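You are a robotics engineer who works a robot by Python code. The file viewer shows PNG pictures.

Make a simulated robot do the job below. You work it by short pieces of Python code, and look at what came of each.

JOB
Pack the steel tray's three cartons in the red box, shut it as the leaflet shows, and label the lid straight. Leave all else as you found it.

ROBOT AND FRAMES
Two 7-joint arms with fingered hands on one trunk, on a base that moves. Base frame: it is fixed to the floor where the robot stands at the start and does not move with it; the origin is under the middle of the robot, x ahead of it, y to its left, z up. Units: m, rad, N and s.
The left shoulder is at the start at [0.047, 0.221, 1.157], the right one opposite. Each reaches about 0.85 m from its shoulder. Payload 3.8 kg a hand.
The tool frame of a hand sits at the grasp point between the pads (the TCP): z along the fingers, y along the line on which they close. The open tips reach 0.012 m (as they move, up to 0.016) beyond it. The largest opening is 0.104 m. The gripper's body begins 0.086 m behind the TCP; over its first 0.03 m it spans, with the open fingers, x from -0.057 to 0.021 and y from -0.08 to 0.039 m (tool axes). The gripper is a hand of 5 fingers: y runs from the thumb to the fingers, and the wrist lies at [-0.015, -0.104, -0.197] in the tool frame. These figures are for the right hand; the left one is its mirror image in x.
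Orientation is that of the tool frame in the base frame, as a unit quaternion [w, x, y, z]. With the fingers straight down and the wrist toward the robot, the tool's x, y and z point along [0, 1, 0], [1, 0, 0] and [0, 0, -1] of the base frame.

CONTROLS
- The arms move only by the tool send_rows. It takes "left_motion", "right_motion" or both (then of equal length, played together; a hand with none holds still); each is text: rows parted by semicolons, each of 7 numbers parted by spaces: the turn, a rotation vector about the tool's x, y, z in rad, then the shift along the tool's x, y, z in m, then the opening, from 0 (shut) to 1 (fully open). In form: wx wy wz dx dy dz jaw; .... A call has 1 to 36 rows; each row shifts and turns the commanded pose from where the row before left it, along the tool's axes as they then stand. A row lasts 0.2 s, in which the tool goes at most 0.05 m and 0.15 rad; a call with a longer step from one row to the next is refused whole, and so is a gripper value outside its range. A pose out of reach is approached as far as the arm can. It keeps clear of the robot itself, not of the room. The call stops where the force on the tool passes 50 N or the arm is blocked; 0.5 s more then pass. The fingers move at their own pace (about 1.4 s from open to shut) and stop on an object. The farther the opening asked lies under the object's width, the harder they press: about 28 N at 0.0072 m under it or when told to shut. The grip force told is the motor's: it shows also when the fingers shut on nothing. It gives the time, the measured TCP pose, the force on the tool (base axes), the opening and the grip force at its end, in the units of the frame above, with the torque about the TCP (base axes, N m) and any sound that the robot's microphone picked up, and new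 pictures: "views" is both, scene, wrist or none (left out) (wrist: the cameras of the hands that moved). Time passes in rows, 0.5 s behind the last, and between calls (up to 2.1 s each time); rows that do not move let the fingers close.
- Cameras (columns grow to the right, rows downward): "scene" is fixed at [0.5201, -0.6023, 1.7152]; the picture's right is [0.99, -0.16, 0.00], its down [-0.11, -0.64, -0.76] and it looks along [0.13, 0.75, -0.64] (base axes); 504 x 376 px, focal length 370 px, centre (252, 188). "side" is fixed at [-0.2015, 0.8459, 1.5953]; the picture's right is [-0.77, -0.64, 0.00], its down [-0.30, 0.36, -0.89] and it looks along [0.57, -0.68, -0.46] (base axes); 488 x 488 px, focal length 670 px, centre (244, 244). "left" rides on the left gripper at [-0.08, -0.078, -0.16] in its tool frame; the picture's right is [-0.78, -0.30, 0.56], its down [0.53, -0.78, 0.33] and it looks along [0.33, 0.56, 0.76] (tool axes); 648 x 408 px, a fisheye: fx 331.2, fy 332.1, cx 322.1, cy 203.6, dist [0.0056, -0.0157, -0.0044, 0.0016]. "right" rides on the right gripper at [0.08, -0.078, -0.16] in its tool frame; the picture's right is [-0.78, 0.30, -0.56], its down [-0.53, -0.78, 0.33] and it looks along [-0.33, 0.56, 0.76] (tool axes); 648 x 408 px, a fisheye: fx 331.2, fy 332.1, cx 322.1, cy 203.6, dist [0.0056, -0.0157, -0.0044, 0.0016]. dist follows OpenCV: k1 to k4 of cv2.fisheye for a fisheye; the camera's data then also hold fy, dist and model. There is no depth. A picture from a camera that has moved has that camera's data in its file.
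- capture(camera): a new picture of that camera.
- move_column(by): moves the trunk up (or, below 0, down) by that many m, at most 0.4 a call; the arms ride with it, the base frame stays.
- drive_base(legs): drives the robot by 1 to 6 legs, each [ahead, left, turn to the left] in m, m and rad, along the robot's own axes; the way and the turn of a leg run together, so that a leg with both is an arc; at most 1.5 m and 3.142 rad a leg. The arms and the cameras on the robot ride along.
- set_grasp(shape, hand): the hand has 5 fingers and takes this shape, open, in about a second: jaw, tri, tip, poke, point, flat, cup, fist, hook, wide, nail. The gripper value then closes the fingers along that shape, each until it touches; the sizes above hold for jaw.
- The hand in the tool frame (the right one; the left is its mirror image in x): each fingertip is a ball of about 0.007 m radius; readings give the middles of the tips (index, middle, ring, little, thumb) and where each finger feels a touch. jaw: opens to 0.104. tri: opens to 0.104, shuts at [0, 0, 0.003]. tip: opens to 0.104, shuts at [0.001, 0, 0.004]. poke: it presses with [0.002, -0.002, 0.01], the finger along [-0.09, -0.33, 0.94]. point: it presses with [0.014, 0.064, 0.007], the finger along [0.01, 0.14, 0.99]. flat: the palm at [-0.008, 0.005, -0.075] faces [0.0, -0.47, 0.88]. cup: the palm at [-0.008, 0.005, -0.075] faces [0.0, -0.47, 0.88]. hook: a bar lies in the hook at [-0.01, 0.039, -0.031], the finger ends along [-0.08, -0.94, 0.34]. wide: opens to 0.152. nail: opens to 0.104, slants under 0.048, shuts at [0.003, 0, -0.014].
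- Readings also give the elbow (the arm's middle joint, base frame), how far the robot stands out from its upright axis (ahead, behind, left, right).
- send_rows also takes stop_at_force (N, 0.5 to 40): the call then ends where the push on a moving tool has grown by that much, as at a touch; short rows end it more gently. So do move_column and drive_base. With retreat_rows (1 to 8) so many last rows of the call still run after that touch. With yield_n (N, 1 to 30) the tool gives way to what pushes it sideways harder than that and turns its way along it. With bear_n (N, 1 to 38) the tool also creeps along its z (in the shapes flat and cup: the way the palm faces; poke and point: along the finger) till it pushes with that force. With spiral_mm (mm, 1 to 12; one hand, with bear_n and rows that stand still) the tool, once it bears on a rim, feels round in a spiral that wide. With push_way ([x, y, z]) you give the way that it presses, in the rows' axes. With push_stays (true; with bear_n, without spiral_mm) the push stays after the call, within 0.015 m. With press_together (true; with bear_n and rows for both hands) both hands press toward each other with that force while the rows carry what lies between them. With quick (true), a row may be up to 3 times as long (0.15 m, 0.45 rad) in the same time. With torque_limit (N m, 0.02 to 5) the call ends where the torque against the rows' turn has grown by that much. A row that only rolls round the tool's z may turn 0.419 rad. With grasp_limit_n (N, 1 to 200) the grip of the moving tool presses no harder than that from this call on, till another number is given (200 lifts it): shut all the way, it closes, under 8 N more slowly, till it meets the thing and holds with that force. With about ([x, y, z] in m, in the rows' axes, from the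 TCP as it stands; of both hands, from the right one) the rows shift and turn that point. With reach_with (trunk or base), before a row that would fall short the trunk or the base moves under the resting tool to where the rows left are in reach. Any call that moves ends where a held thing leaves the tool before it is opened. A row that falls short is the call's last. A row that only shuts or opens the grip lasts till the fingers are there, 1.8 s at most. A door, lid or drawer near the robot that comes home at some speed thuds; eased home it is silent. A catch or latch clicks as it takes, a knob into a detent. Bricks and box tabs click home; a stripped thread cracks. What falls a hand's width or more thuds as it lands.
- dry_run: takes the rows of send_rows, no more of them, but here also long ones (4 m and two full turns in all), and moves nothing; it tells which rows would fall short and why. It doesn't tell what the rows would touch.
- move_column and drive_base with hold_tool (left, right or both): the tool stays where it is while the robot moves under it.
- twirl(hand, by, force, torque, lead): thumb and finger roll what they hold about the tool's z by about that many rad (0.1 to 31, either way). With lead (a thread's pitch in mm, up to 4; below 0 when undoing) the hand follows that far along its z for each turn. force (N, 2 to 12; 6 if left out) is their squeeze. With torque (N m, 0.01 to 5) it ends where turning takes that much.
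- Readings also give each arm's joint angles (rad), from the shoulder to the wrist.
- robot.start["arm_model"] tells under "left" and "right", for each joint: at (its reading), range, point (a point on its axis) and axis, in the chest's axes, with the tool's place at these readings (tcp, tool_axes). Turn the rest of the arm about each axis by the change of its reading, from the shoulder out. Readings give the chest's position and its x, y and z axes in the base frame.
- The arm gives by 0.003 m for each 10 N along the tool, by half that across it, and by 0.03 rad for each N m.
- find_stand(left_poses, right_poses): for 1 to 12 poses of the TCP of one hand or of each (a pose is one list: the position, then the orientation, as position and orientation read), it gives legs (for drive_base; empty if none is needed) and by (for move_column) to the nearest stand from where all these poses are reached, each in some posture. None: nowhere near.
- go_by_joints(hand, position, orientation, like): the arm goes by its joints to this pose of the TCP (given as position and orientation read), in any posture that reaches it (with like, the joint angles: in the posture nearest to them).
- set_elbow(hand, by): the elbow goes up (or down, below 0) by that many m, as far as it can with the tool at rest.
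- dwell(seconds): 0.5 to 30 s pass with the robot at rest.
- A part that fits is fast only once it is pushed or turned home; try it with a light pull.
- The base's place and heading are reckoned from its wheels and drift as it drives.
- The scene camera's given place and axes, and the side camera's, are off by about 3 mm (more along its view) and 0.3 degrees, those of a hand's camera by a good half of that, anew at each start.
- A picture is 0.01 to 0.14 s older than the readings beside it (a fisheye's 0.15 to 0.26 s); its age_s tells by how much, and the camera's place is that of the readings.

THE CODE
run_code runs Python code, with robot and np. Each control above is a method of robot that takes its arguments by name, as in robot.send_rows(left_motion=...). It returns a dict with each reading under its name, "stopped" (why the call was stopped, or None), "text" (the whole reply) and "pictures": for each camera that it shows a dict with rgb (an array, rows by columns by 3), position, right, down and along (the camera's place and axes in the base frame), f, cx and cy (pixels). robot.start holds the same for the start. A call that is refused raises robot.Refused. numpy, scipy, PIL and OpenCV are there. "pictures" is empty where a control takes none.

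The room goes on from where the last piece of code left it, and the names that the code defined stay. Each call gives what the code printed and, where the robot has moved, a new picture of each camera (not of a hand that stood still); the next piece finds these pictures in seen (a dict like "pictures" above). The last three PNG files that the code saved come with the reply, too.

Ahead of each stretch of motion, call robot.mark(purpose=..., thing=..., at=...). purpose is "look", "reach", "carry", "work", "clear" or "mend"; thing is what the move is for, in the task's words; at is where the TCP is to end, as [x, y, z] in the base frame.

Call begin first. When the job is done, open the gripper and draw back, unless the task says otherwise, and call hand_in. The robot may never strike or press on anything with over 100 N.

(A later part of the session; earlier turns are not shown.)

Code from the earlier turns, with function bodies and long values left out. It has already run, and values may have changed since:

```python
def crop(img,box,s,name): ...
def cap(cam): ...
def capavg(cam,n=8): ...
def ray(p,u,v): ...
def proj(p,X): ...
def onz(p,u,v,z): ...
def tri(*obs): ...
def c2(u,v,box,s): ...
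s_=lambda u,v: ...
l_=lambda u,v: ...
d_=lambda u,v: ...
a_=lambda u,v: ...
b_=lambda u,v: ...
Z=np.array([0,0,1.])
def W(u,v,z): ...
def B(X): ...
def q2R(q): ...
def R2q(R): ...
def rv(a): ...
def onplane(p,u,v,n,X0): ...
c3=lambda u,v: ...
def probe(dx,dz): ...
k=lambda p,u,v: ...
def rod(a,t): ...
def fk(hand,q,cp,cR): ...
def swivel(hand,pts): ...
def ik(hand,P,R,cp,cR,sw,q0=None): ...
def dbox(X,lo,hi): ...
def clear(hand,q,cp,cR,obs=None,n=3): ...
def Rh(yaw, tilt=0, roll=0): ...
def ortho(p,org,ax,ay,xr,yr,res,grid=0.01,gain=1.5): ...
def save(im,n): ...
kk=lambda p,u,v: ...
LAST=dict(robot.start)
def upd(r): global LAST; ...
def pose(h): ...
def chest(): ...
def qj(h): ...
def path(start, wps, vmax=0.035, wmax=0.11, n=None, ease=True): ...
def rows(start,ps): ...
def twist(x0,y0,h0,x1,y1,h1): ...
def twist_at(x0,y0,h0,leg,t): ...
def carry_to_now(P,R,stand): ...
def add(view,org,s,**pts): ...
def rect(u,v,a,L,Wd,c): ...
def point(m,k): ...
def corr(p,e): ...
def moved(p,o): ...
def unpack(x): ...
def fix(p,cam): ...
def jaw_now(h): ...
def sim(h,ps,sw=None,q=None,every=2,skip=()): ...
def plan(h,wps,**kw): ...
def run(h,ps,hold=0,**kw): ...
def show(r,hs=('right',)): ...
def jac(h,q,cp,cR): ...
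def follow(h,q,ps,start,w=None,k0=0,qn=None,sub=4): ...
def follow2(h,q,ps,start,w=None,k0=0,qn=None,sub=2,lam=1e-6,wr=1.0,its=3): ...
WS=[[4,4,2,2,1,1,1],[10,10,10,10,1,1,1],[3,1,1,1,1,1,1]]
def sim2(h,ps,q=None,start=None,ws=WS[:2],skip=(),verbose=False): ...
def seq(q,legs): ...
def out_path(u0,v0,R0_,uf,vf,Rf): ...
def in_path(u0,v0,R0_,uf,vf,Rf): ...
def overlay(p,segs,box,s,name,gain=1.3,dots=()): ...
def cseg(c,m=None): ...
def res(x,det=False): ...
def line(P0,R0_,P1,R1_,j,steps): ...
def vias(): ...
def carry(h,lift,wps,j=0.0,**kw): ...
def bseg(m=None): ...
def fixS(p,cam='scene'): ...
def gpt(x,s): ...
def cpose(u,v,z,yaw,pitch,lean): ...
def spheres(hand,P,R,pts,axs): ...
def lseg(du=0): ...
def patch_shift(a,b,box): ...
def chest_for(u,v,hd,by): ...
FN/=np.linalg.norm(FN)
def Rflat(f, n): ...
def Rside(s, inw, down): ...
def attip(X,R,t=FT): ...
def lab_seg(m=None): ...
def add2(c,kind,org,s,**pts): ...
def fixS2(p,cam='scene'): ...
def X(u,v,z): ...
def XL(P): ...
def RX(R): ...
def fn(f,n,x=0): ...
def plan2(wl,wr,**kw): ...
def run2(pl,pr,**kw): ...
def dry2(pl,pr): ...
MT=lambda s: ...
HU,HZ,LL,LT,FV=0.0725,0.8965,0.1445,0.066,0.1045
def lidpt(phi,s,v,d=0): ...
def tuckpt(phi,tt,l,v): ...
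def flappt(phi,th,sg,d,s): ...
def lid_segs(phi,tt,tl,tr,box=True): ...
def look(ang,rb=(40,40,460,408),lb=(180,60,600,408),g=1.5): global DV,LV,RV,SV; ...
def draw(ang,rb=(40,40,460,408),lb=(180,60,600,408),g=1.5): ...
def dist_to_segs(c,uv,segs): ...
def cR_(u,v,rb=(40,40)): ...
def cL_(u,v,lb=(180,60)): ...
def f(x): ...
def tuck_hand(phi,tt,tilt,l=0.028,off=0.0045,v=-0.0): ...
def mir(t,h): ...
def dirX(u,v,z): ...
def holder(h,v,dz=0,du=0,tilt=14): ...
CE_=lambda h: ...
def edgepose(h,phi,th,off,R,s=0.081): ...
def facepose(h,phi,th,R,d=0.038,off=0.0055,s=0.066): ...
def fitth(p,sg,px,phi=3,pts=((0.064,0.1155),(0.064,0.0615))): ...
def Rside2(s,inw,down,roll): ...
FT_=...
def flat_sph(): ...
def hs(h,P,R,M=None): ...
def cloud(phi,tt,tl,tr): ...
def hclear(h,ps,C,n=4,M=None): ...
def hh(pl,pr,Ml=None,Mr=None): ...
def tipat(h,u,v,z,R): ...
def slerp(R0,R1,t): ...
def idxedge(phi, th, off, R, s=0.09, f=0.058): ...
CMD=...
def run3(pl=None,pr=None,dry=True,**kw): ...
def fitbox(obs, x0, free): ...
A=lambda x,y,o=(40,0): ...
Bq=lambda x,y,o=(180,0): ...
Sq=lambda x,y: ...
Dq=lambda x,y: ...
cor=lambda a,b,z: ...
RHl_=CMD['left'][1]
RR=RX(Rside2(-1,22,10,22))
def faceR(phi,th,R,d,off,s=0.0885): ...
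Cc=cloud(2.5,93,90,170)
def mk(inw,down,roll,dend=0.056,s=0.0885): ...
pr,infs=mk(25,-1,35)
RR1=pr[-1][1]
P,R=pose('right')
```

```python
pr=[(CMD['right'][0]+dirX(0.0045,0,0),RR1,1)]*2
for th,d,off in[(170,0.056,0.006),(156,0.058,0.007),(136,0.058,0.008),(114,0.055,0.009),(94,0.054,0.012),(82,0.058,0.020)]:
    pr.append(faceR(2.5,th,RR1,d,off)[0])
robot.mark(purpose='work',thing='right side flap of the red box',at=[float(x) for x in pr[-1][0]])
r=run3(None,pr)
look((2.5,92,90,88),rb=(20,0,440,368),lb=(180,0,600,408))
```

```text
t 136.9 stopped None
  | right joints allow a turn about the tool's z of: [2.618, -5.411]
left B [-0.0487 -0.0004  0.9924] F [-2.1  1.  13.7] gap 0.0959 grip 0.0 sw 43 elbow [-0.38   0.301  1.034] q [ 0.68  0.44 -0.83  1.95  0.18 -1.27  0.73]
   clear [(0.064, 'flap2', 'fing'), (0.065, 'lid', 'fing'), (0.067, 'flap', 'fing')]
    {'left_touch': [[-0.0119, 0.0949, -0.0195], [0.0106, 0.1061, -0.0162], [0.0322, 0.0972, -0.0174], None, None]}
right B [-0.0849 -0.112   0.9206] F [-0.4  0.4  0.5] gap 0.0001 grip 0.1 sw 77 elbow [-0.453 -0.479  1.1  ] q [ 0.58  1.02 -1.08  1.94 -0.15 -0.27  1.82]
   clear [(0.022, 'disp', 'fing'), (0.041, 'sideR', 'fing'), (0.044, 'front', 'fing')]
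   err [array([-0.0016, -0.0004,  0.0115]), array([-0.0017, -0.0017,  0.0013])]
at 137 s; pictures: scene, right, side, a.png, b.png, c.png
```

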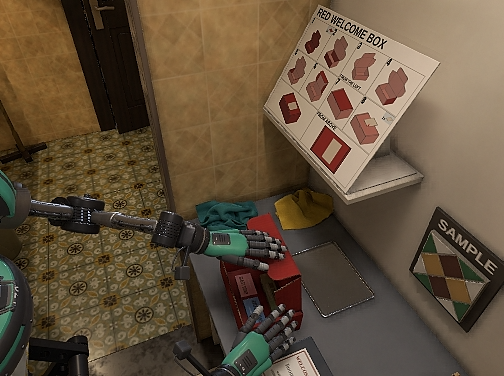

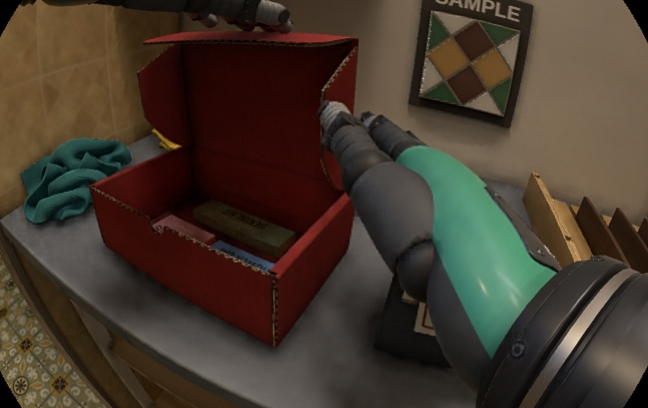

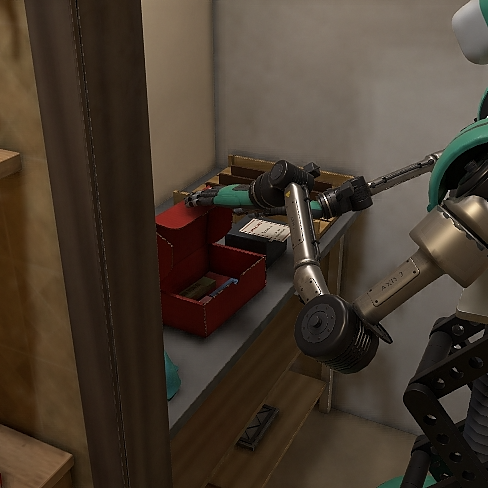

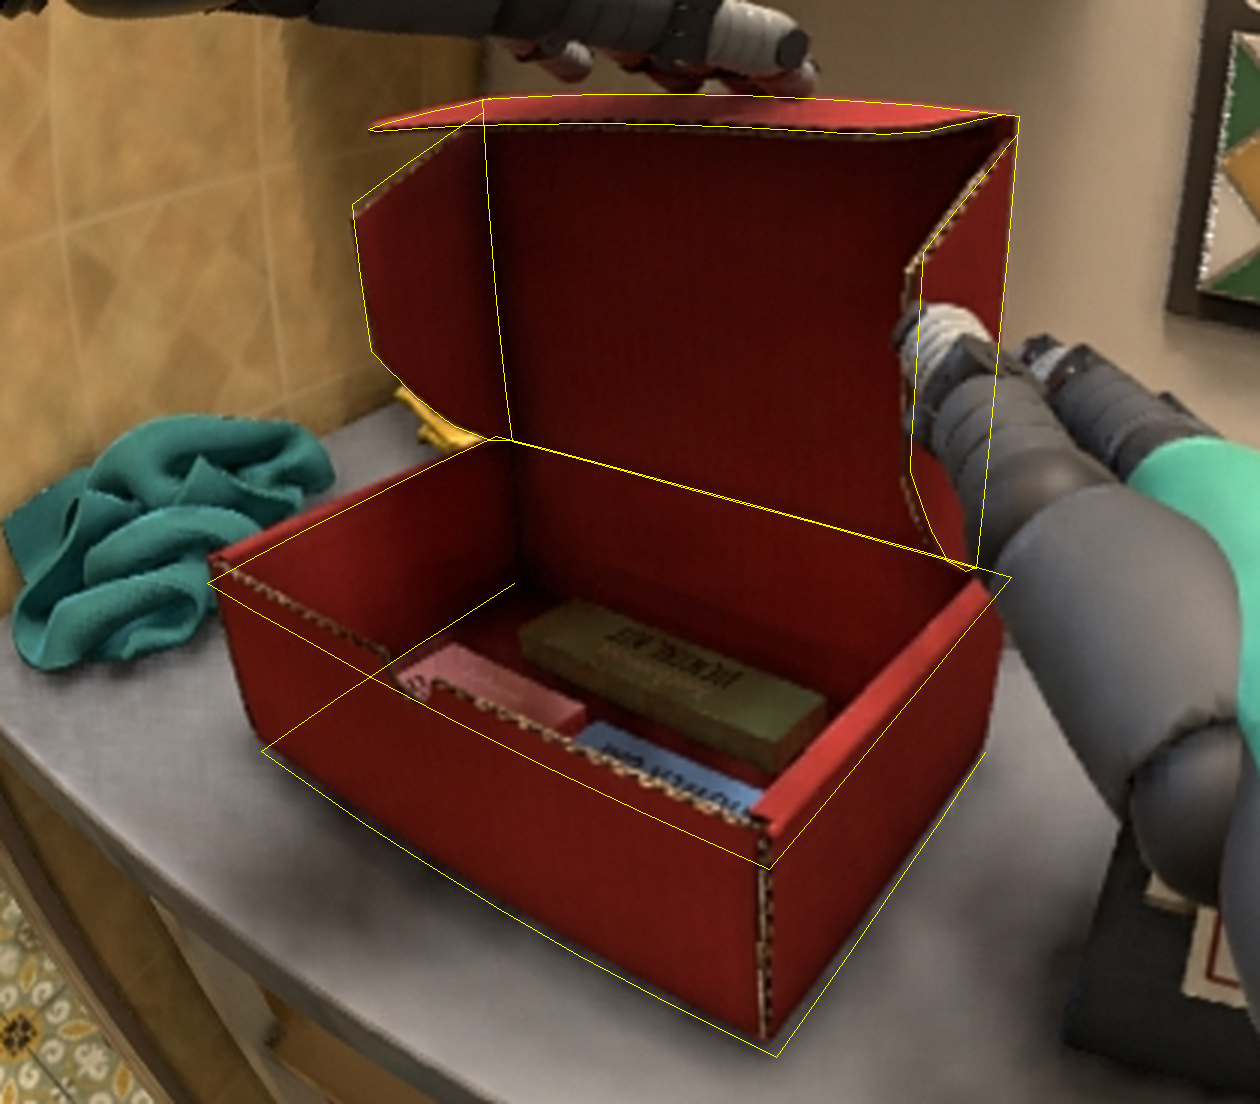

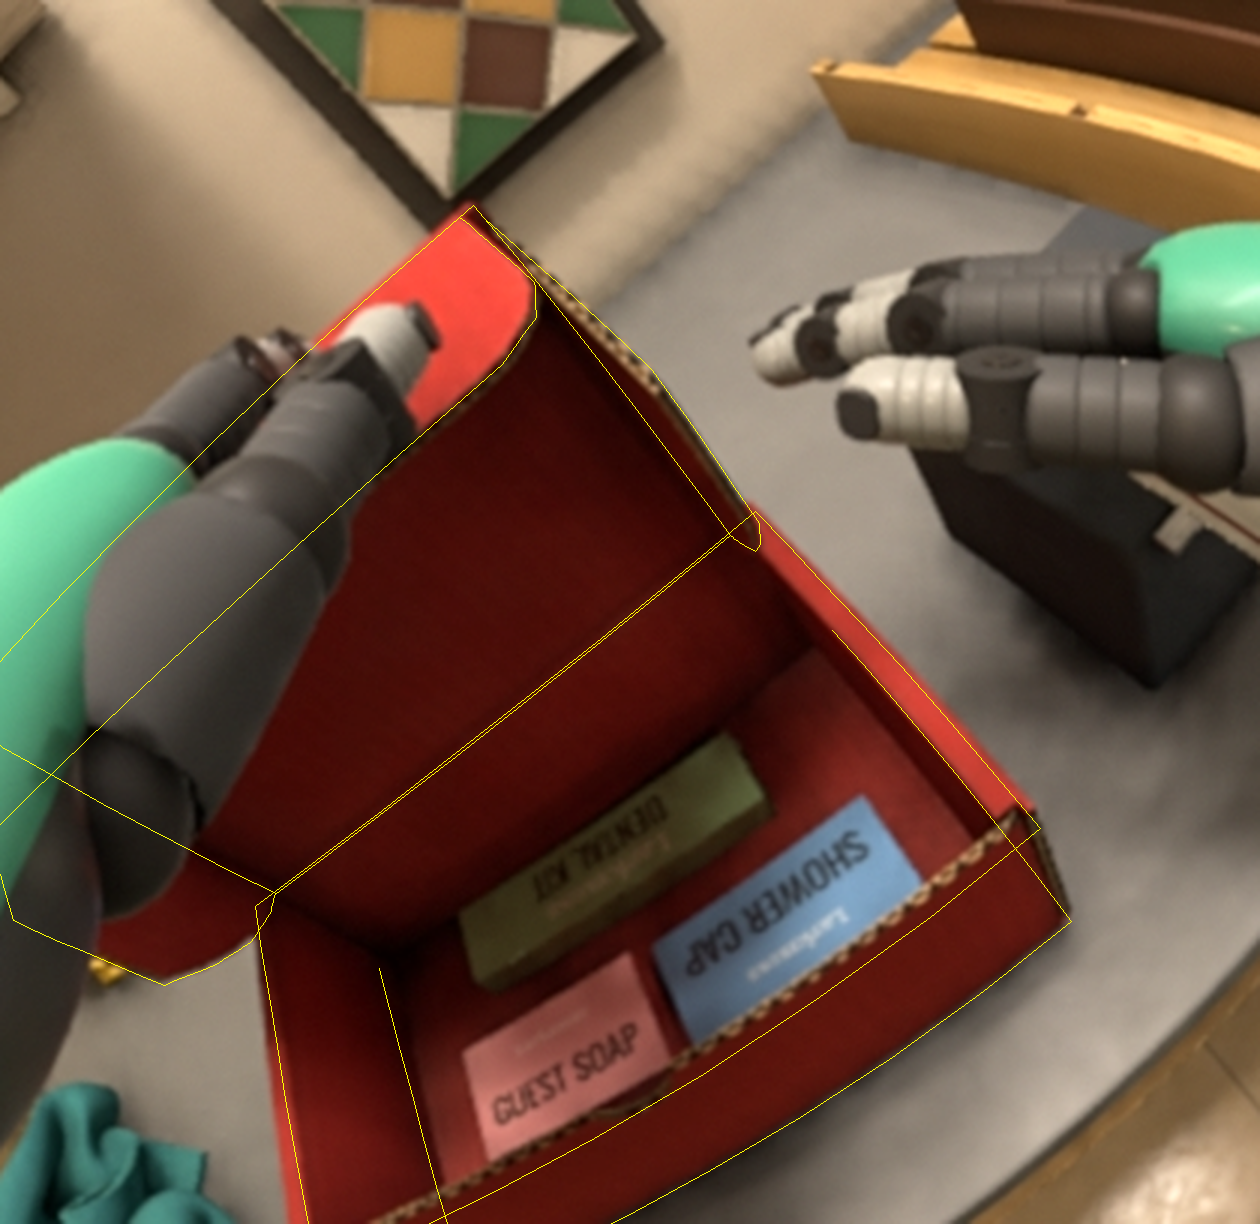

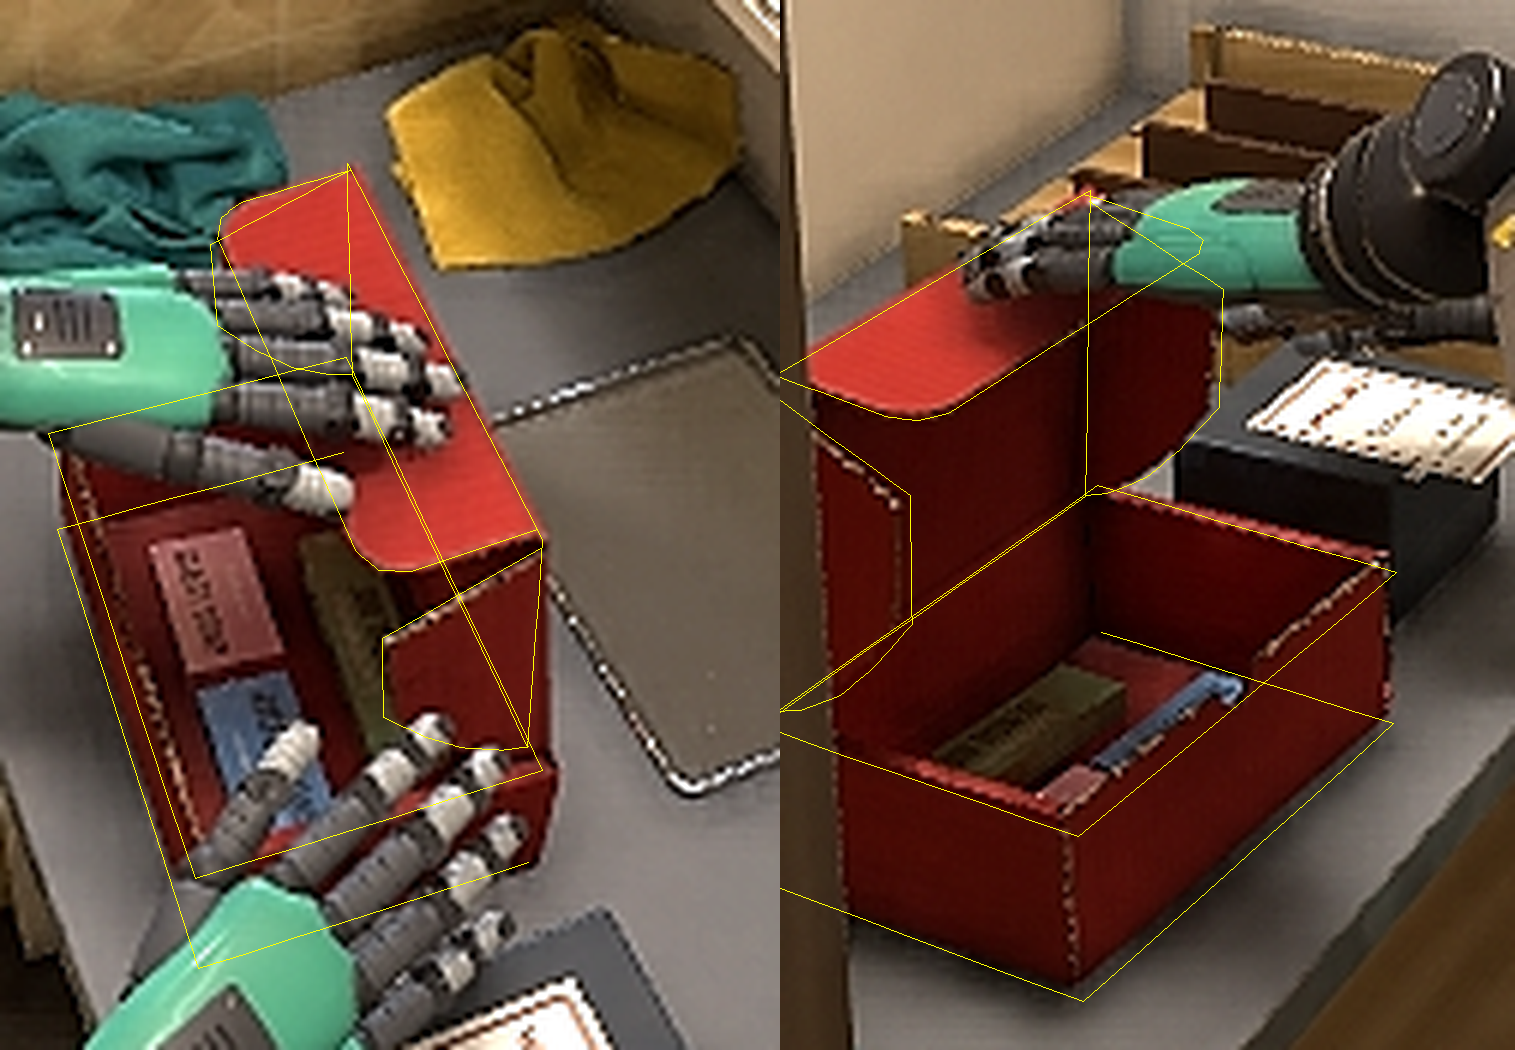

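```python
def ontuck(phi,al,l,v,R,dz=0,off=0.0085,h='left',du=0):
    a=np.radians(al); pt=tuckpt(phi,al-phi,l,v)+dirX(-np.cos(a),0,-np.sin(a))*(-off)+dirX(du,0,dz)
    return attip(pt,R,mir(FT_[1],h))+(1,)
def Rtop(phi,psi,pitch,roll=0):
    a,b,c=np.radians([phi,psi,pitch]); n=np.array([-np.cos(a),0,-np.sin(a)]); t=np.array([np.sin(a),0,-np.cos(a)])*np.cos(b)+np.array([0,1,0])*np.sin(b)
    R=RX(Rflat(t*np.cos(c)+n*np.sin(c),n*np.cos(c)-t*np.sin(c))); return rv(R@FN*np.radians(roll))@R
def onlid(phi,s,v,R,off,h='right'):
    # nearest fingertip centre 'off' over the lid's mid plane
    P=lidpt(phi,s,v)-R@mir(FT_[1],h); n=lidpt(phi,0,0,-1)-lidpt(phi,0,0,0)
    m=min((P+R@mir(t,h)-lidpt(phi,0,0))@n for t in FT_); return (P+n*(off-m),R,1)
print(XL(ontuck(2.5,95,0.007,-0.027,RHl_)[0]+RHl_@mir(FT_[1],'left')))
# left hand later pushing the tuck
RLp=RX(Rh(-20,14))
Lp=ontuck(62,173,0.048,0.0,RLp); Lp0=ontuck(55,110,0.007,-0.027,RHl_)
for psi in[30,40,50,60]:
  for pitch in[10,18]:
    R=Rtop(60,psi,pitch); T=onlid(55,0.09,-0.045,R,0.0085); T2=onlid(62,0.09,-0.045,R,0.0085)
    ps=plan('right',[tipat('right',0.0,-0.185,1.0,slerp(RR1,R,0.3)),tipat('right',0.005,-0.15,1.02,slerp(RR1,R,0.7)),(T[0]+Z*0.02,R,1),T])
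    o=np.array(follow2('right',qj('right'),ps,pose('right'),w=WS[0]))
    print(psi,pitch,len(ps),'hh',hh([Lp0],[T]),hh([Lp],[T2]),'q6',o[:,5].max().round(2),o[-1].round(2),hclear('right',[T],cloud(55,55,90,90),2))
```

```text
[ 0.0585 -0.027   1.0472]
30 10 10 hh (0.002, 'middle', 'thumb', 0) (0.055, 'middle', 'index', 0) q6 -0.27 [ 1.12  0.72 -1.25  1.84  1.07 -1.11  0.77] [(-0.0005, 'lid', 'middle', 0), (0.0049, 'tuck', 'index', 0)]
30 18 10 hh (0.008, 'middle', 'thumb', 0) (0.057, 'middle', 'index', 0) q6 -0.27 [ 1.2   0.65 -1.24  1.72  1.23 -1.24  0.68] [(-0.0005, 'lid', 'middle', 0), (0.0106, 'flapR', 'little', 0)]
40 10 10 hh (0.005, 'index', 'thumb', 0) (0.057, 'middle', 'index', 0) q6 -0.21 [ 1.18  0.8  -1.33  1.78  1.31 -0.93  0.49] [(-0.0005, 'lid', 'middle', 0), (0.0054, 'tuck', 'index', 0)]
40 18 10 hh (0.012, 'middle', 'thumb', 0) (0.058, 'middle', 'index', 0) q6 -0.22 [ 1.24  0.72 -1.31  1.67  1.44 -1.1   0.41] [(-0.0005, 'lid', 'middle', 0), (0.0111, 'flapR', 'little', 0)]
50 10 10 hh (0.005, 'index', 'thumb', 0) (0.058, 'middle', 'index', 0) q6 -0.14 [ 1.33  0.83 -1.53  1.67  1.69 -0.77  0.1 ] [(-0.0005, 'lid', 'middle', 0), (0.0064, 'tuck', 'index', 0)]
50 18 11 hh (0.012, 'index', 'thumb', 0) (0.059, 'middle', 'index', 0) q6 -0.16 [ 1.34  0.75 -1.46  1.56  1.73 -0.99  0.07] [(-0.0005, 'lid', 'middle', 0), (0.0123, 'flapR', 'little', 0)]
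60 10 10 hh (0.012, 'index', 'thumb', 0) (0.061, 'middle', 'index', 0) q6 0.55 [ 1.93  0.58 -2.45  1.51 -0.06  0.54  2.19] [(-0.0004, 'lid', 'middle', 0), (0.0082, 'tuck', 'index', 0)]
60 18 11 hh (0.017, 'index', 'thumb', 0) (0.062, 'middle', 'index', 0) q6 -0.09 [ 1.55  0.71 -1.79  1.4   2.2  -0.89 -0.37] [(-0.0005, 'lid', 'middle', 0), (0.0142, 'flapR', 'little', 0)]
at 137 s; pictures: none, as the robot has not moved
```

```python
for (psi,pitch,roll) in[(40,18,0),(45,20,0),(45,22,6),(50,22,0)]:
  for (s,v) in[(0.08,-0.055),(0.075,-0.06)]:
    R=Rtop(60,psi,pitch,roll); T=onlid(55,s,v,R,0.0085); T2=onlid(62,s,v,R,0.0085)
    Lp=ontuck(62,173,0.048,-0.02,RHl_)
    print(psi,pitch,roll,s,v,'hh',hh([Lp0],[T]),hh([Lp],[T2]),[(round((T[0]+R@t-lidpt(55,0,0))@(lidpt(55,1,0)-lidpt(55,0,0)),3),XL(T[0]+R@t)[1].round(3),round((T[0]+R@t-lidpt(55,0,0))@(lidpt(55,0,0,-1)-lidpt(55,0,0)),3)) for t in FT_])
```

```text
40 18 0 0.08 -0.055 hh (0.014, 'index', 'thumb', 0) (0.057, 'middle', 'index', 0) [(np.float64(0.103), np.float64(-0.044), np.float64(0.01)), (np.float64(0.08), np.float64(-0.055), np.float64(0.008)), (np.float64(0.073), np.float64(-0.078), np.float64(0.012)), (np.float64(0.078), np.float64(-0.11), np.float64(0.019)), (np.float64(0.155), np.float64(-0.05), np.float64(0.021))]
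40 18 0 0.075 -0.06 hh (0.018, 'index', 'thumb', 0) (0.061, 'middle', 'index', 0) [(np.float64(0.098), np.float64(-0.049), np.float64(0.01)), (np.float64(0.075), np.float64(-0.06), np.float64(0.009)), (np.float64(0.068), np.float64(-0.083), np.float64(0.012)), (np.float64(0.073), np.float64(-0.115), np.float64(0.019)), (np.float64(0.15), np.float64(-0.055), np.float64(0.021))]
45 20 0 0.08 -0.055 hh (0.017, 'index', 'thumb', 0) (0.058, 'middle', 'index', 0) [(np.float64(0.104), np.float64(-0.046), np.float64(0.01)), (np.float64(0.08), np.float64(-0.055), np.float64(0.008)), (np.float64(0.071), np.float64(-0.077), np.float64(0.012)), (np.float64(0.073), np.float64(-0.109), np.float64(0.021)), (np.float64(0.154), np.float64(-0.056), np.float64(0.023))]
45 20 0 0.075 -0.06 hh (0.021, 'index', 'thumb', 0) (0.062, 'middle', 'index', 0) [(np.float64(0.099), np.float64(-0.051), np.float64(0.01)), (np.float64(0.075), np.float64(-0.06), np.float64(0.009)), (np.float64(0.066), np.float64(-0.082), np.float64(0.012)), (np.float64(0.068), np.float64(-0.114), np.float64(0.021)), (np.float64(0.149), np.float64(-0.061), np.float64(0.023))]
45 22 6 0.08 -0.055 hh (0.024, 'index', 'thumb', 0) (0.06, 'middle', 'index', 0) [(np.float64(0.103), np.float64(-0.045), np.float64(0.013)), (np.float64(0.08), np.float64(-0.055), np.float64(0.008)), (np.float64(0.071), np.float64(-0.077), np.float64(0.011)), (np.float64(0.074), np.float64(-0.11), np.float64(0.018)), (np.float64(0.153), np.float64(-0.054), np.float64(0.03))]
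45 22 6 0.075 -0.06 hh (0.027, 'index', 'thumb', 0) (0.064, 'middle', 'index', 0) [(np.float64(0.098), np.float64(-0.05), np.float64(0.013)), (np.float64(0.075), np.float64(-0.06), np.float64(0.009)), (np.float64(0.066), np.float64(-0.082), np.float64(0.011)), (np.float64(0.069), np.float64(-0.115), np.float64(0.018)), (np.float64(0.148), np.float64(-0.059), np.float64(0.03))]
50 22 0 0.08 -0.055 hh (0.021, 'index', 'thumb', 0) (0.059, 'middle', 'index', 0) [(np.float64(0.104), np.float64(-0.048), np.float64(0.011)), (np.float64(0.08), np.float64(-0.055), np.float64(0.008)), (np.float64(0.069), np.float64(-0.076), np.float64(0.013)), (np.float64(0.069), np.float64(-0.108), np.float64(0.023)), (np.float64(0.154), np.float64(-0.061), np.float64(0.025))]
50 22 0 0.075 -0.06 hh (0.025, 'index', 'thumb', 0) (0.063, 'middle', 'index', 0) [(np.float64(0.099), np.float64(-0.053), np.float64(0.011)), (np.float64(0.075), np.float64(-0.06), np.float64(0.009)), (np.float64(0.064), np.float64(-0.081), np.float64(0.013)), (np.float64(0.064), np.float64(-0.113), np.float64(0.023)), (np.float64(0.149), np.float64(-0.066), np.float64(0.025))]
at 137 s; pictures: none, as the robot has not moved
```

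```python
RT=Rtop(60,45,20)
wait=tipat('right',0.02,-0.15,1.0,RT)
pr=path(CMD['right'],[tipat('right',0.005,-0.18,0.985,slerp(RR1,RT,0.4)),wait],n=9)
pl=[ontuck(ph,al,0.007,-0.027,RHl_,dz,du=0.0025) for ph,al,dz in[(2.5,95,-0.0195),(3,93,-0.017),(5,91,-0.0145),(9,88,-0.012),(15,86,-0.0095),(22,87,-0.0078),(28,90,-0.0065),(33,93,-0.0058),(35,94,-0.0055)]]
for i,ph in enumerate([2.5,3,5,9,15,22,28,33,35]): print(i,hclear('right',[pr[i]],cloud(ph,max(90-ph,55),90,90),2))
print(hh(pl,pr)); sim2('left',pl,skip=('lid','flap','flap2')); sim2('right',pr,skip=('lid','flap','flap2'))
robot.mark(purpose='work',thing='lid of the red box',at=[float(x) for x in pl[-1][0]])
r=run3(pl,pr)
look((35,58,90,90),rb=(20,0,440,368),lb=(180,0,600,408))
```

```text
0 [(0.0308, 'flapR', 'index', 0), (0.044, 'disp', 'little', 0)]
1 [(0.0491, 'flapR', 'index', 0), (0.0537, 'disp', 'little', 0)]
2 [(0.0582, 'flapR', 'index', 0), (0.0628, 'disp', 'little', 0)]
3 [(0.0522, 'flapR', 'index', 0), (0.0663, 'tuck', 'index', 0)]
4 [(0.0453, 'flapR', 'index', 0), (0.0566, 'tuck', 'index', 0)]
5 [(0.0391, 'flapR', 'index', 0), (0.0469, 'tuck', 'index', 0)]
6 [(0.0331, 'flapR', 'index', 0), (0.0357, 'lid', 'index', 0)]
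7 [(0.0291, 'flapR', 'index', 0), (0.0291, 'lid', 'index', 0)]
8 [(0.0289, 'flapR', 'index', 0), (0.0289, 'lid', 'index', 0)]
(0.072, 'thumb', 'thumb', 6)
  sim left sw 43 43 44 44 q2max 0.53 q4 1.89 2.16 q6 -1.38 miss 0.0 [(0.1, 'front', 'fing', 8), (0.102, 'front', 'thumb', 0), (0.123, 'sideL', 'fing', 8)]
  sim left sw 43 43 44 44 q2max 0.53 q4 1.89 2.16 q6 -1.38 miss 0.0 [(0.1, 'front', 'fing', 8), (0.102, 'front', 'thumb', 0), (0.123, 'sideL', 'fing', 8)]
  sim right sw 83 83 95 83 q2max 1.29 q4 1.58 2.02 q6 -1.2 miss 0.0 [(0.029, 'disp', 'fing', 0), (0.056, 'sideR', 'fing', 0), (0.058, 'front', 'fing', 0)]
  sim right sw 81 70 88 70 q2max 1.27 q4 1.58 2.02 q6 -1.34 miss 0.0 [(0.029, 'disp', 'fing', 0), (0.056, 'sideR', 'fing', 0), (0.058, 'front', 'fing', 0)]
t 140.8 stopped None
  | left joints allow a turn about the tool's z of: [4.014, -1.222]
  | right joints allow a turn about the tool's z of: [2.793, -1.396]
left B [-0.1246  0.0081  0.9733] F [ 0.6 -1.   1.4] gap 0.0959 grip 0.0 sw 44 elbow [-0.415  0.329  1.022] q [ 0.55  0.54 -0.87  2.19  0.13 -1.38  0.81]
   clear [(0.103, 'front', 'fing'), (0.126, 'sideL', 'fing'), (0.136, 'flap', 'fing')]
    {'left_touch': [None, [0.0117, 0.1063, -0.015], None, None, None]}
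right B [-0.0933 -0.1881  1.0094] F [-0.7  0.7 -0.7] gap 0.0001 grip 0.0 sw 69 elbow [-0.367 -0.451  1.155] q [ 1.1   0.87 -0.96  1.6   1.59 -1.36  0.04]
   clear [(0.092, 'flap', 'fing'), (0.097, 'flap2', 'fing'), (0.111, 'disp', 'fing')]
   err [array([-0.0021,  0.0013,  0.0017]), array([-0.    , -0.0009, -0.0008])]
at 141 s; pictures: scene, right, left, side, a.png, b.png, c.png
```

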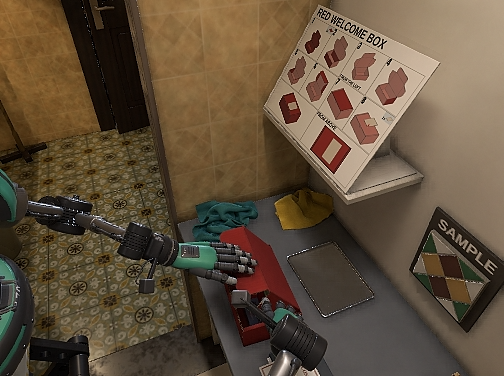

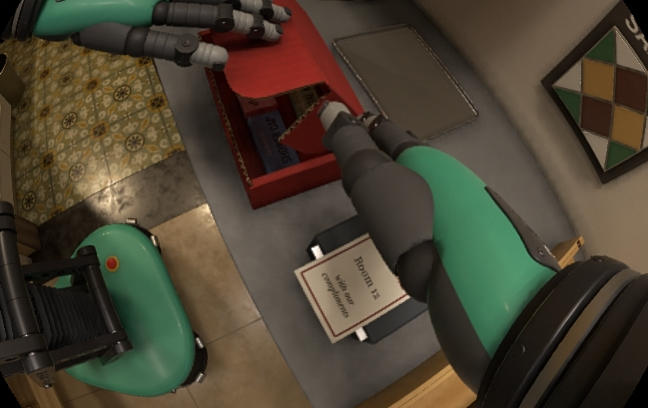

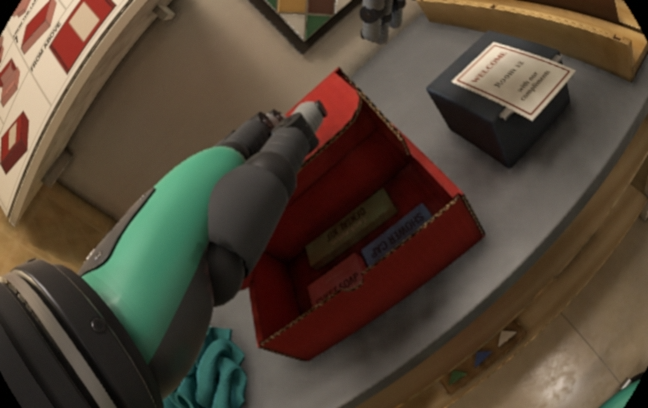

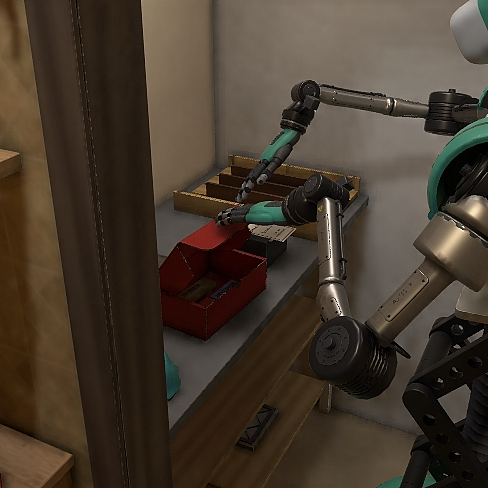

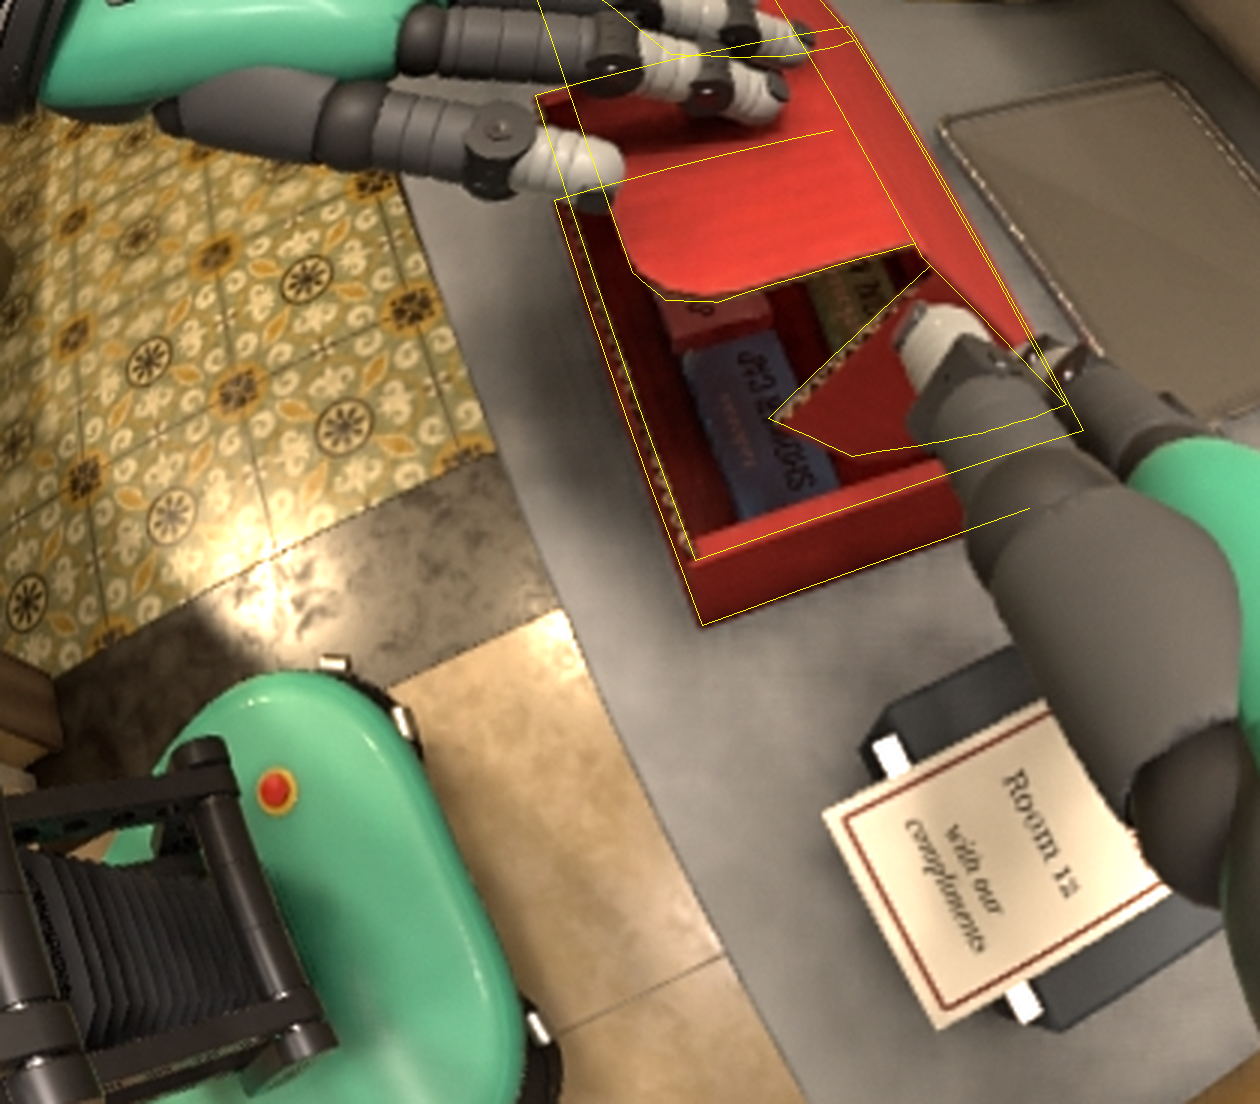

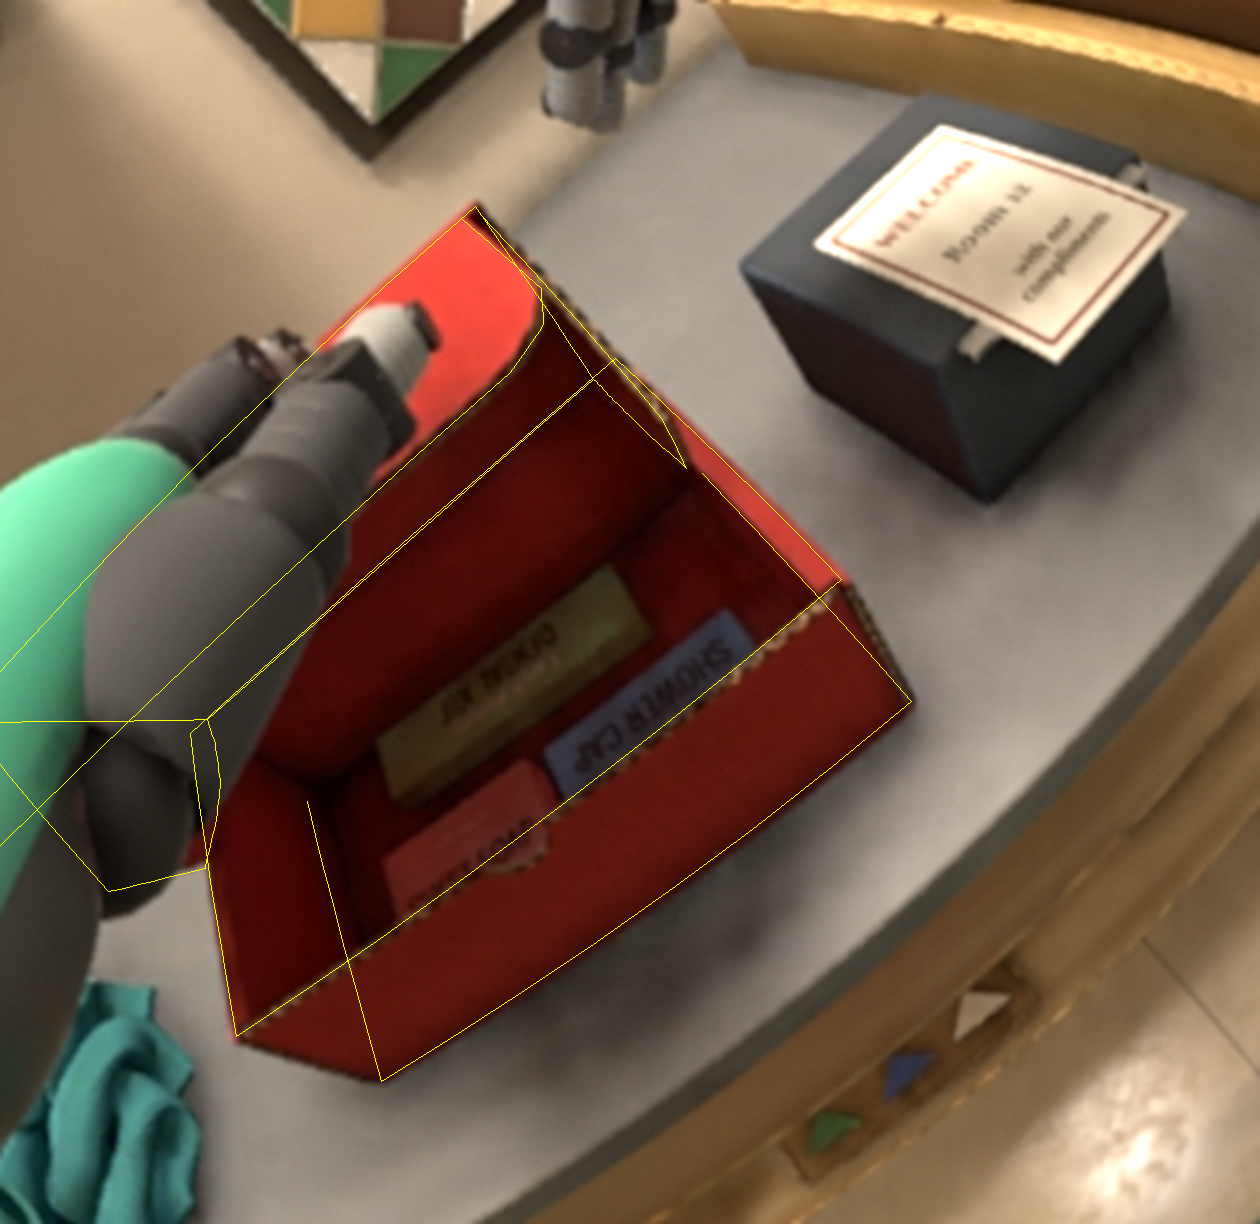

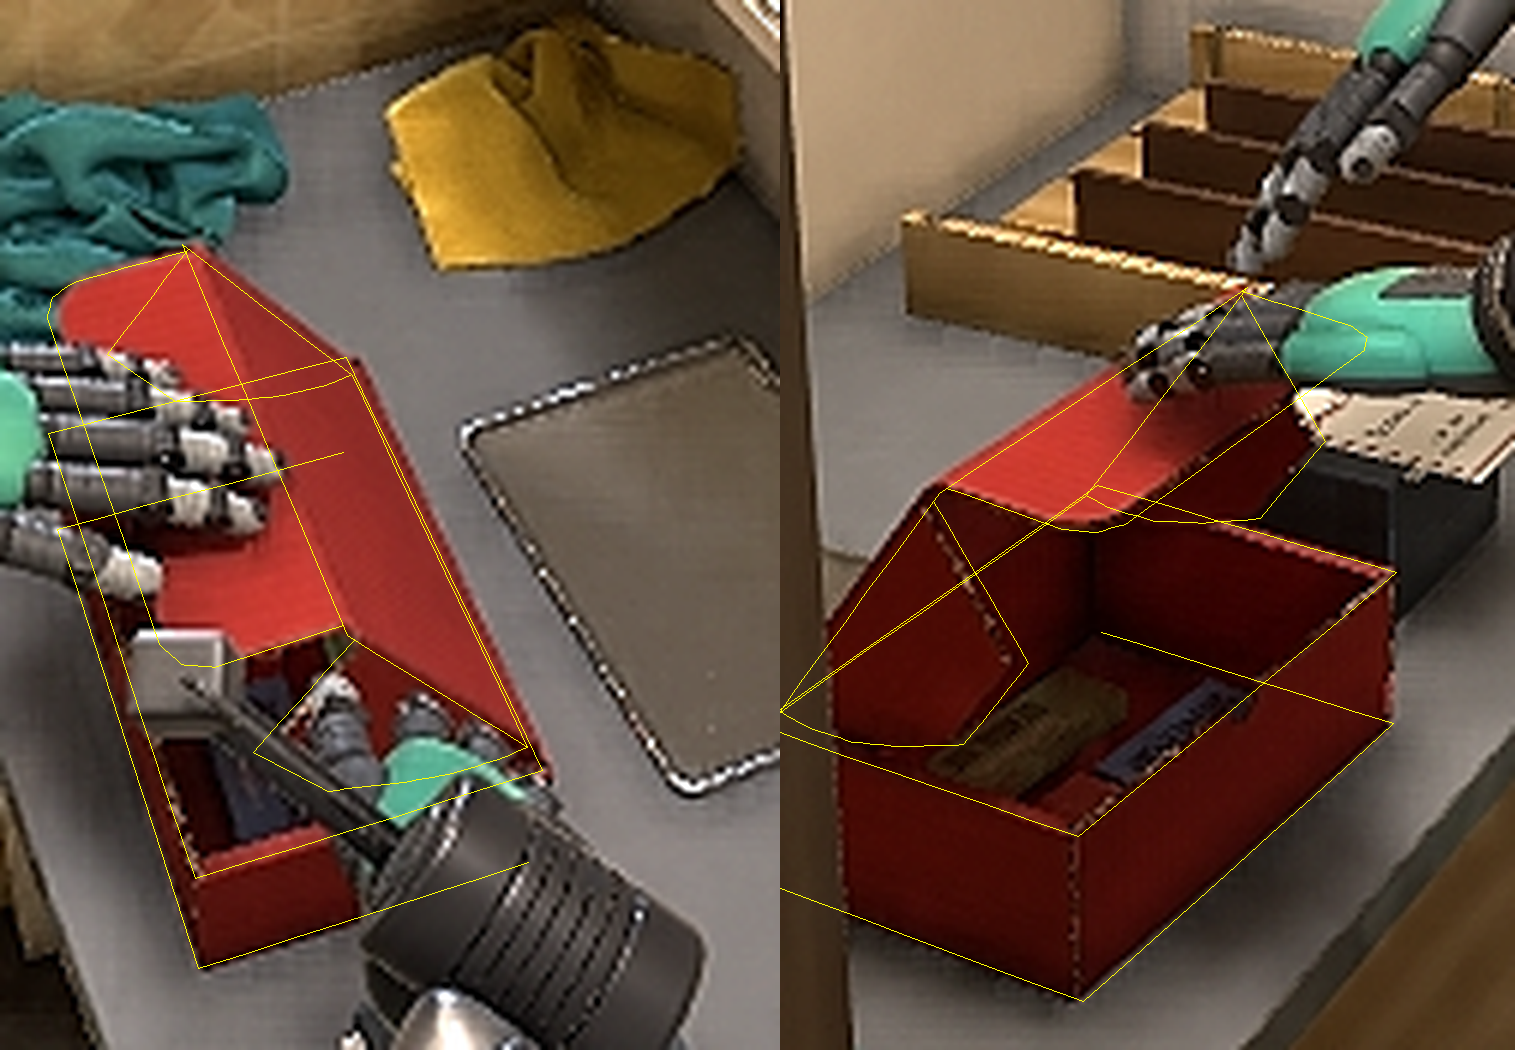

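```python
DV=fixS2(capavg('side',8),'side')
sg=lid_segs(34,58,86,90)
save(np.hstack([overlay(DV,[],(155,235,225,315),10,None,gain=2.6),overlay(DV,sg,(155,235,225,315),10,None,gain=2.6)]),'a.png')
overlay(LV,sg,(200,220,330,380),6,'b.png',gain=2.5)
```

```text
at 141 s; pictures: a.png, b.png
```

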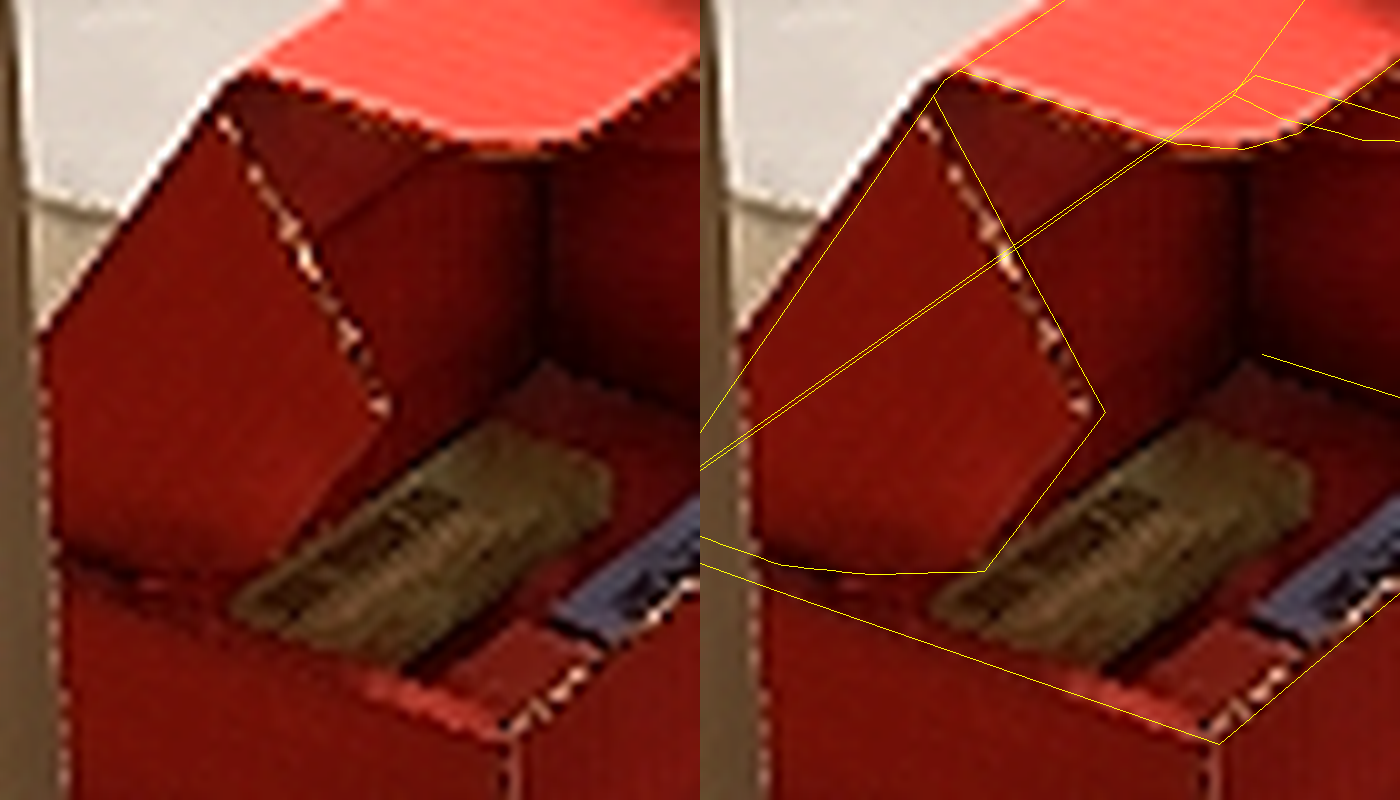

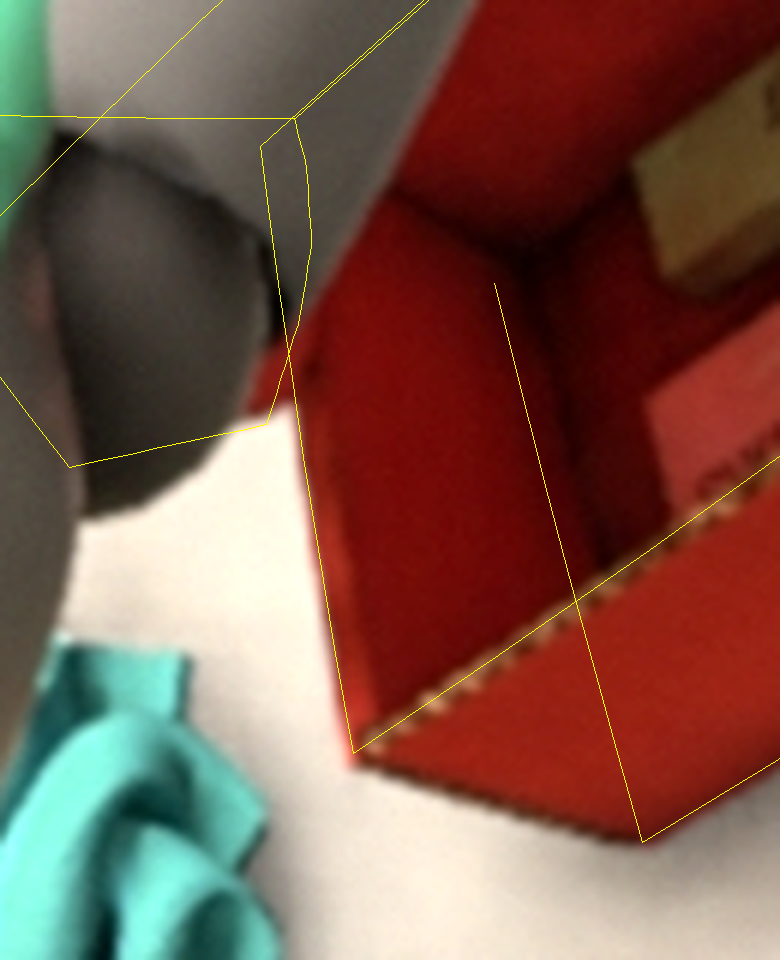

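```python
pl=[ontuck(ph,al,0.007,-0.027,RHl_,dz,du=0.0025) for ph,al,dz in[(38,96,-0.0055),(43,100,-0.0055),(49,105,-0.005),(53,109,-0.005),(55,111,-0.005),(55,111,-0.005)]]
T=onlid(55,0.078,-0.057,RT,0.019)
pr=path(CMD['right'],[tipat('right',0.03,-0.10,0.988,RT),T],n=6)
for i,ph in enumerate([38,43,49,53,55,55]): print(i,hclear('right',[pr[i]],cloud(ph-2,57,90,90),2))
print(hh(pl,pr))
robot.mark(purpose='work',thing='lid of the red box',at=[float(x) for x in pl[-1][0]])
r=run3(pl,pr)
look((54,56,90,90),rb=(60,0,480,368),lb=(180,0,600,408))
```

```text
0 [(0.0182, 'lid', 'index', 0), (0.0183, 'flapR', 'index', 0)]
1 [(0.0169, 'lid', 'index', 0), (0.017, 'flapR', 'index', 0)]
2 [(0.0265, 'lid', 'index', 0), (0.029, 'flapR', 'middle', 0)]
3 [(0.0242, 'lid', 'middle', 0), (0.029, 'flapR', 'ring', 0)]
4 [(0.0146, 'lid', 'middle', 0), (0.0243, 'flapR', 'ring', 0)]
5 [(0.0073, 'lid', 'middle', 0), (0.0203, 'tuck', 'thumb', 0)]
(0.029, 'index', 'thumb', 5)
t 142.6 stopped None
  | left joints allow a turn about the tool's z of: [4.363, -1.396]
  | right joints allow a turn about the tool's z of: [2.443, -1.396]
left B [-0.162   0.0108  0.937 ] F [-0.8  0.3  2.8] gap 0.0959 grip 0.0 sw 43 elbow [-0.448  0.344  1.013] q [ 0.42  0.6  -0.92  2.26  0.   -1.33  0.88]
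   clear [(0.081, 'front', 'fing'), (0.105, 'sideL', 'fing'), (0.125, 'sideR', 'fing')]
    {'left_touch': [None, [0.0102, 0.1038, -0.0111], None, None, None]}
right B [-0.0863 -0.0965  0.9673] F [-0.2 -0.3 -0.8] gap 0.0001 grip 0.1 sw 66 elbow [-0.338 -0.402  1.13 ] q [ 1.08  0.66 -1.05  1.54  1.44 -1.27  0.17]
   clear [(0.064, 'flap2', 'palm'), (0.065, 'flap', 'palm'), (0.068, 'lid', 'palm')]
   err [array([-0.0026,  0.0006,  0.0026]), array([-0.001 , -0.002 ,  0.0003])]
at 143 s; pictures: scene, right, left, side, a.png, b.png, c.png
```

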